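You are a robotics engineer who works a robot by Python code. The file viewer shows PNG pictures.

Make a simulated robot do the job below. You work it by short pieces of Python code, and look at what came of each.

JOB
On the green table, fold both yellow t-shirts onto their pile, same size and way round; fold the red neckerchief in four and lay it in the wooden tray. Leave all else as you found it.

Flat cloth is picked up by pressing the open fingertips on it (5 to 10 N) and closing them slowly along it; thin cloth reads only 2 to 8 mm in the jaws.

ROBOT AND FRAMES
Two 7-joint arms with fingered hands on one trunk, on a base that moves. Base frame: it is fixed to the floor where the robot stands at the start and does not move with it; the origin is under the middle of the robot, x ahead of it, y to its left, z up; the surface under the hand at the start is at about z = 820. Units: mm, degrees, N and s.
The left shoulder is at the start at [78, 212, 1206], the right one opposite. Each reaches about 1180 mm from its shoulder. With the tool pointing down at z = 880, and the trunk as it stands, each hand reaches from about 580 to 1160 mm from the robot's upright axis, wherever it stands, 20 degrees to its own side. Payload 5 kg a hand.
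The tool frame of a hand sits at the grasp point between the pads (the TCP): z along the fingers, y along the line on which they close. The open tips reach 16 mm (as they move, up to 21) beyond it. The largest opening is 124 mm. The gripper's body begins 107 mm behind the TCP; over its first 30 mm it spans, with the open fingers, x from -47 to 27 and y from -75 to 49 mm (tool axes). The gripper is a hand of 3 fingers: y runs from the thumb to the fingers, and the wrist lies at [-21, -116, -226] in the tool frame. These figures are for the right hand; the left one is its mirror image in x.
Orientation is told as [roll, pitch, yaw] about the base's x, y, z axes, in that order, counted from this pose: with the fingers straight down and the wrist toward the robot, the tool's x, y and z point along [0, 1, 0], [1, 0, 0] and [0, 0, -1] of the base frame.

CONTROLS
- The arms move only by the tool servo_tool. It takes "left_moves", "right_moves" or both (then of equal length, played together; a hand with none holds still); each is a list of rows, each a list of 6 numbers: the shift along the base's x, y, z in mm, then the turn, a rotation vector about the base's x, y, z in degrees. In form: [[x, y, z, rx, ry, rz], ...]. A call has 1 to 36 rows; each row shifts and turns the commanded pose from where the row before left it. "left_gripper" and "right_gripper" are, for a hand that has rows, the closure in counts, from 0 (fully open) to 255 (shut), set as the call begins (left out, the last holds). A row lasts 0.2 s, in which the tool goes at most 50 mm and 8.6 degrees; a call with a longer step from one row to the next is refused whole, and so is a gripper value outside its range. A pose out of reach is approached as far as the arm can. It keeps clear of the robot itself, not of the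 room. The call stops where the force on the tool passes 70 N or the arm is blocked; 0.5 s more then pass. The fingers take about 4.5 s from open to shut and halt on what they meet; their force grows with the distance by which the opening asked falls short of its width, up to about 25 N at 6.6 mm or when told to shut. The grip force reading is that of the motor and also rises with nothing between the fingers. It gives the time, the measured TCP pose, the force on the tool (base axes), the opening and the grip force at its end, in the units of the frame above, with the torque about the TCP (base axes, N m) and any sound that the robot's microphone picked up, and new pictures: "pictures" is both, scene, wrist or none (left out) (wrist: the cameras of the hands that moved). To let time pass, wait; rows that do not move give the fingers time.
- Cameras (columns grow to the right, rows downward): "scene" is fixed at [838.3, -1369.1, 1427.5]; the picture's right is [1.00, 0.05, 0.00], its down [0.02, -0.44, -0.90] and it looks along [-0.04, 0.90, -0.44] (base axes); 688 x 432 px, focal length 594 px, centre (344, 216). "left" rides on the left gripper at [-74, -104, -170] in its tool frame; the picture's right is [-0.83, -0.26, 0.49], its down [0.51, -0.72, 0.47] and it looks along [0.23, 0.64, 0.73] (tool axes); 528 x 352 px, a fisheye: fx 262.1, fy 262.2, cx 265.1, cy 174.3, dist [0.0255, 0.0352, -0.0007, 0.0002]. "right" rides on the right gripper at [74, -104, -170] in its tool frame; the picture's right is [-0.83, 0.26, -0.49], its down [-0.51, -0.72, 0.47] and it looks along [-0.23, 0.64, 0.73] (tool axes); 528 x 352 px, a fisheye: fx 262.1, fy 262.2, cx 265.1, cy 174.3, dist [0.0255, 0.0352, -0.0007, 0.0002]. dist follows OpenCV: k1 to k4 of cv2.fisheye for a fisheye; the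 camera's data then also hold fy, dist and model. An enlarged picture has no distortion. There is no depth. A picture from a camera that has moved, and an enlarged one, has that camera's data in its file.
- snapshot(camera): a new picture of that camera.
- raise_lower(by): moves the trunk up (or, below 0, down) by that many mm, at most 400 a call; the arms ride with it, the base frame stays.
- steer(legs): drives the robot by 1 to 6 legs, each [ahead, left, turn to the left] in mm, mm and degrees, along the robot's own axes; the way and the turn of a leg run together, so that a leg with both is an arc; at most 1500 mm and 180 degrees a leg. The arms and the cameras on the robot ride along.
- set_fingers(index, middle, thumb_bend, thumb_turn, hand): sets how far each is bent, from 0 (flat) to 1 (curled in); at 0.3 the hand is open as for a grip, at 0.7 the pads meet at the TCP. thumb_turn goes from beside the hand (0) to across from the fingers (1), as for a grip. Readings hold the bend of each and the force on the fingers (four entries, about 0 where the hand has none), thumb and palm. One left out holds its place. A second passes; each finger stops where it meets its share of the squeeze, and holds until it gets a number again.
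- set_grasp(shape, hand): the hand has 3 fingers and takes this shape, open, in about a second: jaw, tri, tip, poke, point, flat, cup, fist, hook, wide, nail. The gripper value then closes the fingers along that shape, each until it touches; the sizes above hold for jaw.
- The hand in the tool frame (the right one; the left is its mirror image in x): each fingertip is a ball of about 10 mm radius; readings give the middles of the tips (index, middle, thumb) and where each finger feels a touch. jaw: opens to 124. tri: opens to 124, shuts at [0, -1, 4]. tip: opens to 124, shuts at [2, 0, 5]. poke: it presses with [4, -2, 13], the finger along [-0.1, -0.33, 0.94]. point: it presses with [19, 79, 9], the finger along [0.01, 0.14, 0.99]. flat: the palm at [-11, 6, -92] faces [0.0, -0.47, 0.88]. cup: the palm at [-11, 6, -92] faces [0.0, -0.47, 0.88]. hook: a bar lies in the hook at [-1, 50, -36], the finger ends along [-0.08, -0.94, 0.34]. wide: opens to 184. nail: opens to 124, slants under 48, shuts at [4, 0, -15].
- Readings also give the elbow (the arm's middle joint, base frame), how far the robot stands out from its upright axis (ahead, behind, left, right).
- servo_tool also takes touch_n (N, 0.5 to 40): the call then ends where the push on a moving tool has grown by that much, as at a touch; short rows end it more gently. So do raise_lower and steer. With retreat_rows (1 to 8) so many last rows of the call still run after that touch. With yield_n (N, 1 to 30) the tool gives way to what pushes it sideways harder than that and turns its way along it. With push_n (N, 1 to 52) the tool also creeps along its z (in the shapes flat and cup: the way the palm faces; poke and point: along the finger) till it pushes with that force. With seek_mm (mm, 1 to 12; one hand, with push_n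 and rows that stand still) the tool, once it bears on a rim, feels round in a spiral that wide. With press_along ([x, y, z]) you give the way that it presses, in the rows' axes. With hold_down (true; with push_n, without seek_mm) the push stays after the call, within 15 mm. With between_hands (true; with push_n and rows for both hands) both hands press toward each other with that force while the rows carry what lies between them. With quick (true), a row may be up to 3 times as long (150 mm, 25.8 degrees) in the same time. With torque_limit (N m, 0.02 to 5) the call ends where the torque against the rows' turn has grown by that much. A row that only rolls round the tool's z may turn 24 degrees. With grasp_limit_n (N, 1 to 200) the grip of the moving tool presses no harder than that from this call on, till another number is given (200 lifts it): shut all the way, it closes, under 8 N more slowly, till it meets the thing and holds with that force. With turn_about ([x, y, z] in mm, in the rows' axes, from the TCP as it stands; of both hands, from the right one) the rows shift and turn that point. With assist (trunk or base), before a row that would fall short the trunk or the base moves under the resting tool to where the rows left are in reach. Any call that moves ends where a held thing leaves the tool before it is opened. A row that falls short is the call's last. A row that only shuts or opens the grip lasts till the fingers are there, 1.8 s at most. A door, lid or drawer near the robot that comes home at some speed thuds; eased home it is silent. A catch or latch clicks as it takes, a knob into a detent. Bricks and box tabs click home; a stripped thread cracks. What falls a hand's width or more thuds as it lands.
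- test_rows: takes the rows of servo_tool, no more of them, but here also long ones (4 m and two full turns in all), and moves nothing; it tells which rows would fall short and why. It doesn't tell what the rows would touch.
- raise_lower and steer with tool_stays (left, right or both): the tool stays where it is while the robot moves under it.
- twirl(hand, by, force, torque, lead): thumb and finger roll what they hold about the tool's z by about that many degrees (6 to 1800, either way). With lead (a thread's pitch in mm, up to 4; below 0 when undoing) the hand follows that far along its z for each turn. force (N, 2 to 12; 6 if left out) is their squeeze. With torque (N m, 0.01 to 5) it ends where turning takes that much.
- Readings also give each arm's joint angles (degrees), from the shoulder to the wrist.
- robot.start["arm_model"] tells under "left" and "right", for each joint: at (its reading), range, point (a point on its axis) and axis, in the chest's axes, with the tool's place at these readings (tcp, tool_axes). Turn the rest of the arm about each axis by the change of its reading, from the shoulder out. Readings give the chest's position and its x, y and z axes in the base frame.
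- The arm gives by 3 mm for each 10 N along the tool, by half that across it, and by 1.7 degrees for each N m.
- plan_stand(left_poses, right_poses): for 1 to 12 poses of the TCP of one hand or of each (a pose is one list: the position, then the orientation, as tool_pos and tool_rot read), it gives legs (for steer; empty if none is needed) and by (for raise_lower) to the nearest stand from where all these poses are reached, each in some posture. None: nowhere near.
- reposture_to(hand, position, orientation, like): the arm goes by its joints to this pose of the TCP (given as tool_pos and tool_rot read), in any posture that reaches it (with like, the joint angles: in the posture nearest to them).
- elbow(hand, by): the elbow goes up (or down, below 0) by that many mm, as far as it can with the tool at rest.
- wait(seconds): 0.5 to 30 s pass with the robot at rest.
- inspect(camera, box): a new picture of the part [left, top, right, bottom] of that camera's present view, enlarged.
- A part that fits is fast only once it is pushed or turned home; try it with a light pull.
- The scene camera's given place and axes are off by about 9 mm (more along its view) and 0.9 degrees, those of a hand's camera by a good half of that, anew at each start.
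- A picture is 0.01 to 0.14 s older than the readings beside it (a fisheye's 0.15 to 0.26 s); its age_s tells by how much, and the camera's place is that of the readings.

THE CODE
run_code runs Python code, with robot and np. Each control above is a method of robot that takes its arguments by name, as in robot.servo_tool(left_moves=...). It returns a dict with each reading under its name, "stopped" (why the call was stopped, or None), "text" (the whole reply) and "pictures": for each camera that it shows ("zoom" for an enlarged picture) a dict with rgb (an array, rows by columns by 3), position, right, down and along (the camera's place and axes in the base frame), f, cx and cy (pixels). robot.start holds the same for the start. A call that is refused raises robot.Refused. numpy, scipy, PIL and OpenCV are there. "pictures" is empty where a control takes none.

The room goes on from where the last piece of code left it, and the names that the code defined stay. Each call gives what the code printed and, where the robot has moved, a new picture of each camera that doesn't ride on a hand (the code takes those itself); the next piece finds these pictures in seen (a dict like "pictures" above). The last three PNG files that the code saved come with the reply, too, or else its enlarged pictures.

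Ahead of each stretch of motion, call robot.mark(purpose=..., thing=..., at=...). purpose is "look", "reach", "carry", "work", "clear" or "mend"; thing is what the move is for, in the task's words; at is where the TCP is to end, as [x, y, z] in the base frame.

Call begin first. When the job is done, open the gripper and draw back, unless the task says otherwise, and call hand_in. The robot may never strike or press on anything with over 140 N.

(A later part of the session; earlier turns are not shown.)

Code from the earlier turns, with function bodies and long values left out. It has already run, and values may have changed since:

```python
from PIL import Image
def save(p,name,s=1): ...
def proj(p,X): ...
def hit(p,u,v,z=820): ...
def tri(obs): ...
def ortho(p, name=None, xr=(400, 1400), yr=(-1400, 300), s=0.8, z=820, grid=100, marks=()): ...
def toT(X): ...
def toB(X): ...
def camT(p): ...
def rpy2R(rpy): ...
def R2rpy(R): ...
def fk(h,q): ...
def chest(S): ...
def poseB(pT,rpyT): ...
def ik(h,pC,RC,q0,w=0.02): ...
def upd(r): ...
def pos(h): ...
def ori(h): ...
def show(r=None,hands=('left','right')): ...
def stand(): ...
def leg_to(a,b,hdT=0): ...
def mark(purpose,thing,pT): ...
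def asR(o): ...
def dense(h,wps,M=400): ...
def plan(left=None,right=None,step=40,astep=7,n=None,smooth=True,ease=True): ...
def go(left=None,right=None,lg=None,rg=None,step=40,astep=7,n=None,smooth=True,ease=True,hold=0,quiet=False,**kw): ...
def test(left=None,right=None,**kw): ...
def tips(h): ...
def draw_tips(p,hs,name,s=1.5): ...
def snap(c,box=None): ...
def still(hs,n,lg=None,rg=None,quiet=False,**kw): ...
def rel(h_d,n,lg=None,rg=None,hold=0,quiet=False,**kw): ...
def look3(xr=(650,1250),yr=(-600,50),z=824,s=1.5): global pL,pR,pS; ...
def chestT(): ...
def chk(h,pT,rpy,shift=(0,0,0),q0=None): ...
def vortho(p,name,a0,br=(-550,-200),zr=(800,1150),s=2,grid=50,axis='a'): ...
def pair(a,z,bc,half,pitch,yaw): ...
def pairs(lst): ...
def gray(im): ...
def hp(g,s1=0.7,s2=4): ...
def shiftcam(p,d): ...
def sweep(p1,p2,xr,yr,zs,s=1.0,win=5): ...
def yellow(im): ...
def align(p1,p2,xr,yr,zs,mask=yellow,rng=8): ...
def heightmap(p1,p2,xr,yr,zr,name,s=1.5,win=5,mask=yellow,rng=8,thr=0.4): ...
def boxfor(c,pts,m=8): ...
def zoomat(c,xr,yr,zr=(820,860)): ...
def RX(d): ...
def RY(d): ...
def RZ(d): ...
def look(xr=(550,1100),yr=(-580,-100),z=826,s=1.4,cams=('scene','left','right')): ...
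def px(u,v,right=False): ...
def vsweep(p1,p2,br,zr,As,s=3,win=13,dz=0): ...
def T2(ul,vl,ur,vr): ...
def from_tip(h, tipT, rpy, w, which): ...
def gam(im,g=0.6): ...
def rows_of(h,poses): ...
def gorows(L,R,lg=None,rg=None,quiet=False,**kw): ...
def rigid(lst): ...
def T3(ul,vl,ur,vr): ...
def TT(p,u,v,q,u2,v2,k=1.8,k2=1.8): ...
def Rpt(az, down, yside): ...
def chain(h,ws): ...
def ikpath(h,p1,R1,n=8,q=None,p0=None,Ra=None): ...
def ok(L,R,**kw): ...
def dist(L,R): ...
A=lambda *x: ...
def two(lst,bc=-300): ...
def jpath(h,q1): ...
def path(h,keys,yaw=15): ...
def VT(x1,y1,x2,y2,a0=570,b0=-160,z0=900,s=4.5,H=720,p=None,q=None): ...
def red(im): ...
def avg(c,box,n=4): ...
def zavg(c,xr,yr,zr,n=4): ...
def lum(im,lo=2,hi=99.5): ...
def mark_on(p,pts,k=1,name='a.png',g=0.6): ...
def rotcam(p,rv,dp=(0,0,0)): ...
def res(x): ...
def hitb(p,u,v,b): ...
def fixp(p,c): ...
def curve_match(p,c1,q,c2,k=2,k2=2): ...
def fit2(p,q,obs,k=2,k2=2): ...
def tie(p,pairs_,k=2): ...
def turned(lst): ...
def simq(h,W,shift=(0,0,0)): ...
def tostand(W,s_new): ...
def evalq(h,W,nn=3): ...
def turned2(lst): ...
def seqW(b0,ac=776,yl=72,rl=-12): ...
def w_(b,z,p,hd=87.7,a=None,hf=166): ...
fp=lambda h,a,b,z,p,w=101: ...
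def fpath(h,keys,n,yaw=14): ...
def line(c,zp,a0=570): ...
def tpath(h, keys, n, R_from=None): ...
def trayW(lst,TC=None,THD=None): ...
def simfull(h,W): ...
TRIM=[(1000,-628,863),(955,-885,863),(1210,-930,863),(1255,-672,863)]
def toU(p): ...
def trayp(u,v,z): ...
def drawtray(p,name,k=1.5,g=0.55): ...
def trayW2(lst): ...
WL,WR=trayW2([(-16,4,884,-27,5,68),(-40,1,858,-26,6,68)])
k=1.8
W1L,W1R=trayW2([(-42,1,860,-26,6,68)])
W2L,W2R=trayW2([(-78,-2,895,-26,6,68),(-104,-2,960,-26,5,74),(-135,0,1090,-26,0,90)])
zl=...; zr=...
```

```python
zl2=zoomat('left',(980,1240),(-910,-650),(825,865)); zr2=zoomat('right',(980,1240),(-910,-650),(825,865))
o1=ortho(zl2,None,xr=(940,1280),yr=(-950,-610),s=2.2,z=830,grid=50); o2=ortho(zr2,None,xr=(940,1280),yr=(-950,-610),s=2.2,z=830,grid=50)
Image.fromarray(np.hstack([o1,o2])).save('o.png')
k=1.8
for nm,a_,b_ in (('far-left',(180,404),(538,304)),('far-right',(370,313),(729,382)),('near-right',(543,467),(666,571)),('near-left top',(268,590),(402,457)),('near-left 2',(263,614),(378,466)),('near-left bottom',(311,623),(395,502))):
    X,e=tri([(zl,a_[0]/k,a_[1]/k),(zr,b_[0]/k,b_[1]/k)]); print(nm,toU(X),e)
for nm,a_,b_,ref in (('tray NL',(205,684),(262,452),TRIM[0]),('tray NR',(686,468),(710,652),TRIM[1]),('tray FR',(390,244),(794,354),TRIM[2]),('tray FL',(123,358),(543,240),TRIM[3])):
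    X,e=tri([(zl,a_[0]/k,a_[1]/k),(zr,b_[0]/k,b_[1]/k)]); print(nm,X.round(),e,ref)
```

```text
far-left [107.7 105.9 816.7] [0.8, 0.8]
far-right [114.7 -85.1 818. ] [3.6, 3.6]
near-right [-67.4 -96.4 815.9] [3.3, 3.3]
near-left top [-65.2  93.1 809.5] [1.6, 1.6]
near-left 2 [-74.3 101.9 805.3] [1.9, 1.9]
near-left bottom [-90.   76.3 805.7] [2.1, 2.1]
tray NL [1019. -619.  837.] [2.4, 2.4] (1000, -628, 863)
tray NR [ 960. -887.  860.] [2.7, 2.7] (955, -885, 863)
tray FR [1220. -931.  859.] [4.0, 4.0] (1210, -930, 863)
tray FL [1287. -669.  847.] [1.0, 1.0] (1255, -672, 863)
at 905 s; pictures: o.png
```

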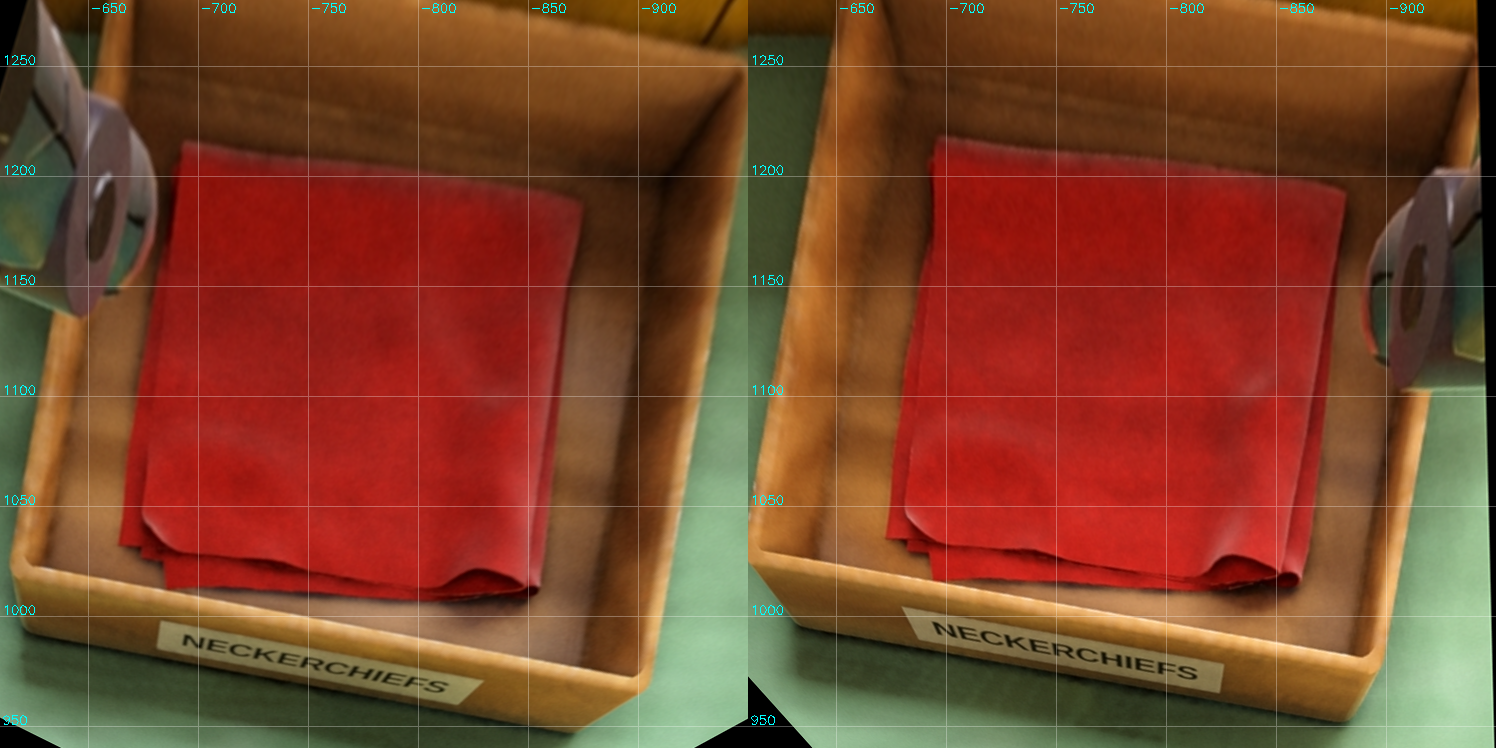

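```python
WL,WR=trayW2([(-230,0,1125,-16,0,115),(-320,0,1135,-4,0,150)])
for h,W in (('left',WL),('right',WR)): print(h,evalq(h,W))
if ok(WL,WR,step=25) and min(evalq('left',WL)[1],evalq('right',WR)[1])>3:
    mark('clear','red neckerchief',(WL[-1][0]+WR[-1][0])/2)
    go(WL,WR,lg=0,rg=0,step=22)
    pl=snap('left'); pr=snap('right')
    im=Image.new('RGB',(1056,352)); im.paste(Image.fromarray(pl['rgb']),(0,0)); im.paste(Image.fromarray(pr['rgb']),(528,0)); im=im.resize((1584,528),Image.LANCZOS); im.save('hands.png')
```

```text
left (0, np.float64(14.0), [[108.0, 56.0, -84.0, 123.0, 43.0, -62.0, 77.0], [111.0, 63.0, -83.0, 130.0, 61.0, -67.0, 73.0]])
right (0, np.float64(15.0), [[87.0, 51.0, -59.0, 122.0, 41.0, -70.0, 65.0], [89.0, 58.0, -56.0, 129.0, 58.0, -78.0, 66.0]])
t 908.3 stopped: None
  left [ 814.5 -576.3 1134.9] [-13.5  -4.3 -13.6] F [-0.9 -0.2 -0.2] w 123.8 gf 0.0 ff [0.1, 0.0, 0.0, 0.0, 0.1, 0.0] q [111.  63. -83. 130.  61. -67.  73.] el [ 571.  -53. 1297.]
  right [ 763.9 -871.4 1134.5] [13.2 -4.4 -6.6] F [ 0.2 -0.1  0. ] w 116.8 gf 0.1 ff [0.0, 0.0, 0.0, 0.0, 0.0, 0.0] q [ 88.  58. -56. 129.  58. -78.  66.] el [  364. -1259.  1203.]
at 910 s; pictures: scene, hands.png
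```

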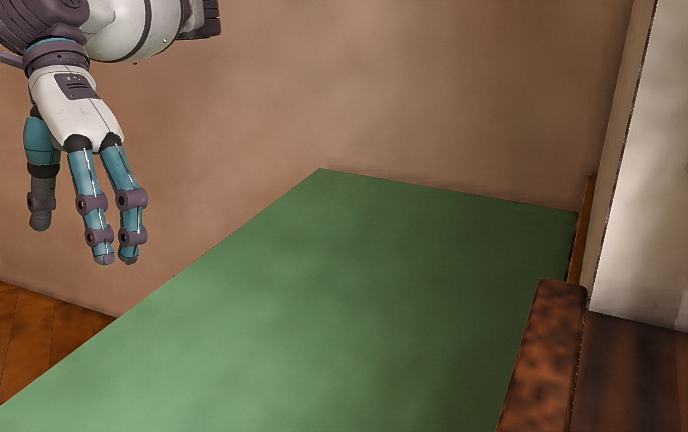

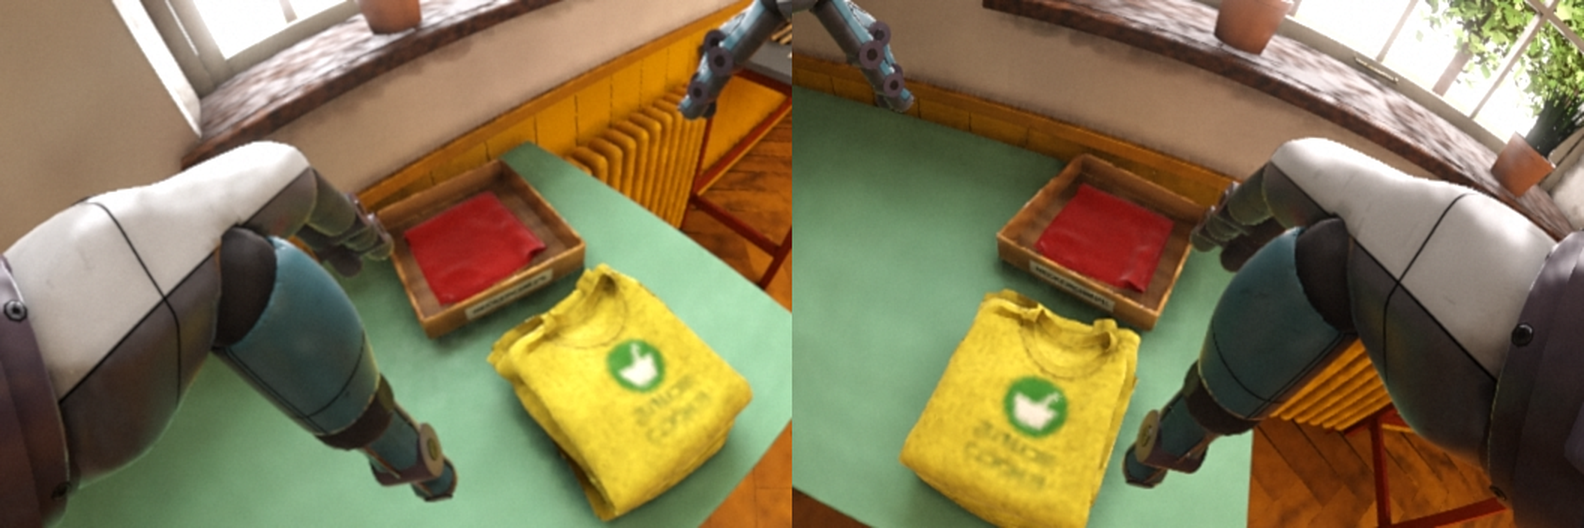

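```python
zl2=zoomat('left',(620,930),(-900,-640),(820,920)); zr2=zoomat('right',(620,930),(-900,-640),(820,920))
im=Image.fromarray(np.hstack([zl2['rgb'],zr2['rgb']])); im.resize((int(im.width*1.45),int(im.height*1.45)),Image.LANCZOS).save('pile.png')
o1=ortho(zl2,None,xr=(600,950),yr=(-940,-590),s=2,z=900,grid=50); o2=ortho(zr2,None,xr=(600,950),yr=(-940,-590),s=2,z=900,grid=50)
Image.fromarray(np.hstack([o1,o2])).save('o.png')
```

```text
at 913 s; pictures: pile.png, o.png
```

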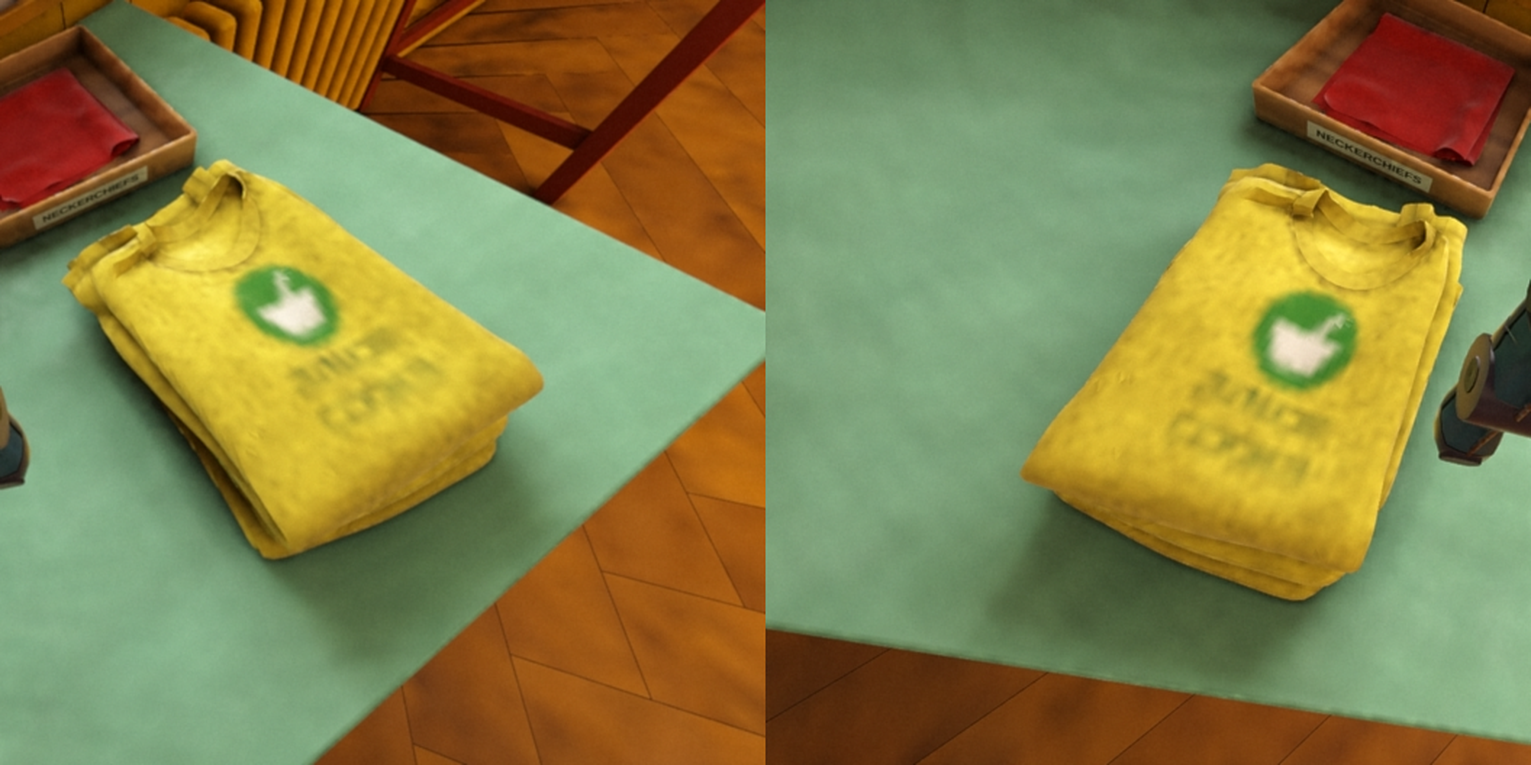

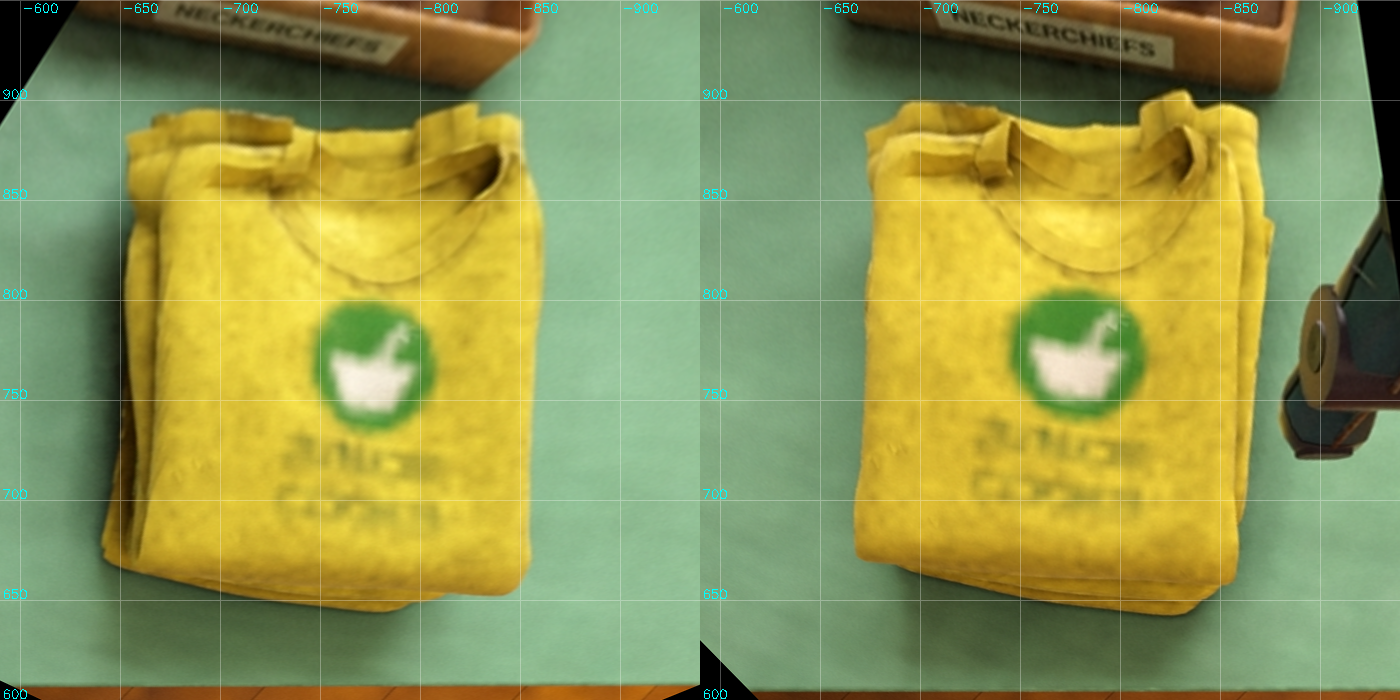

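Request:
hand_in()

```text
Handed in.
```

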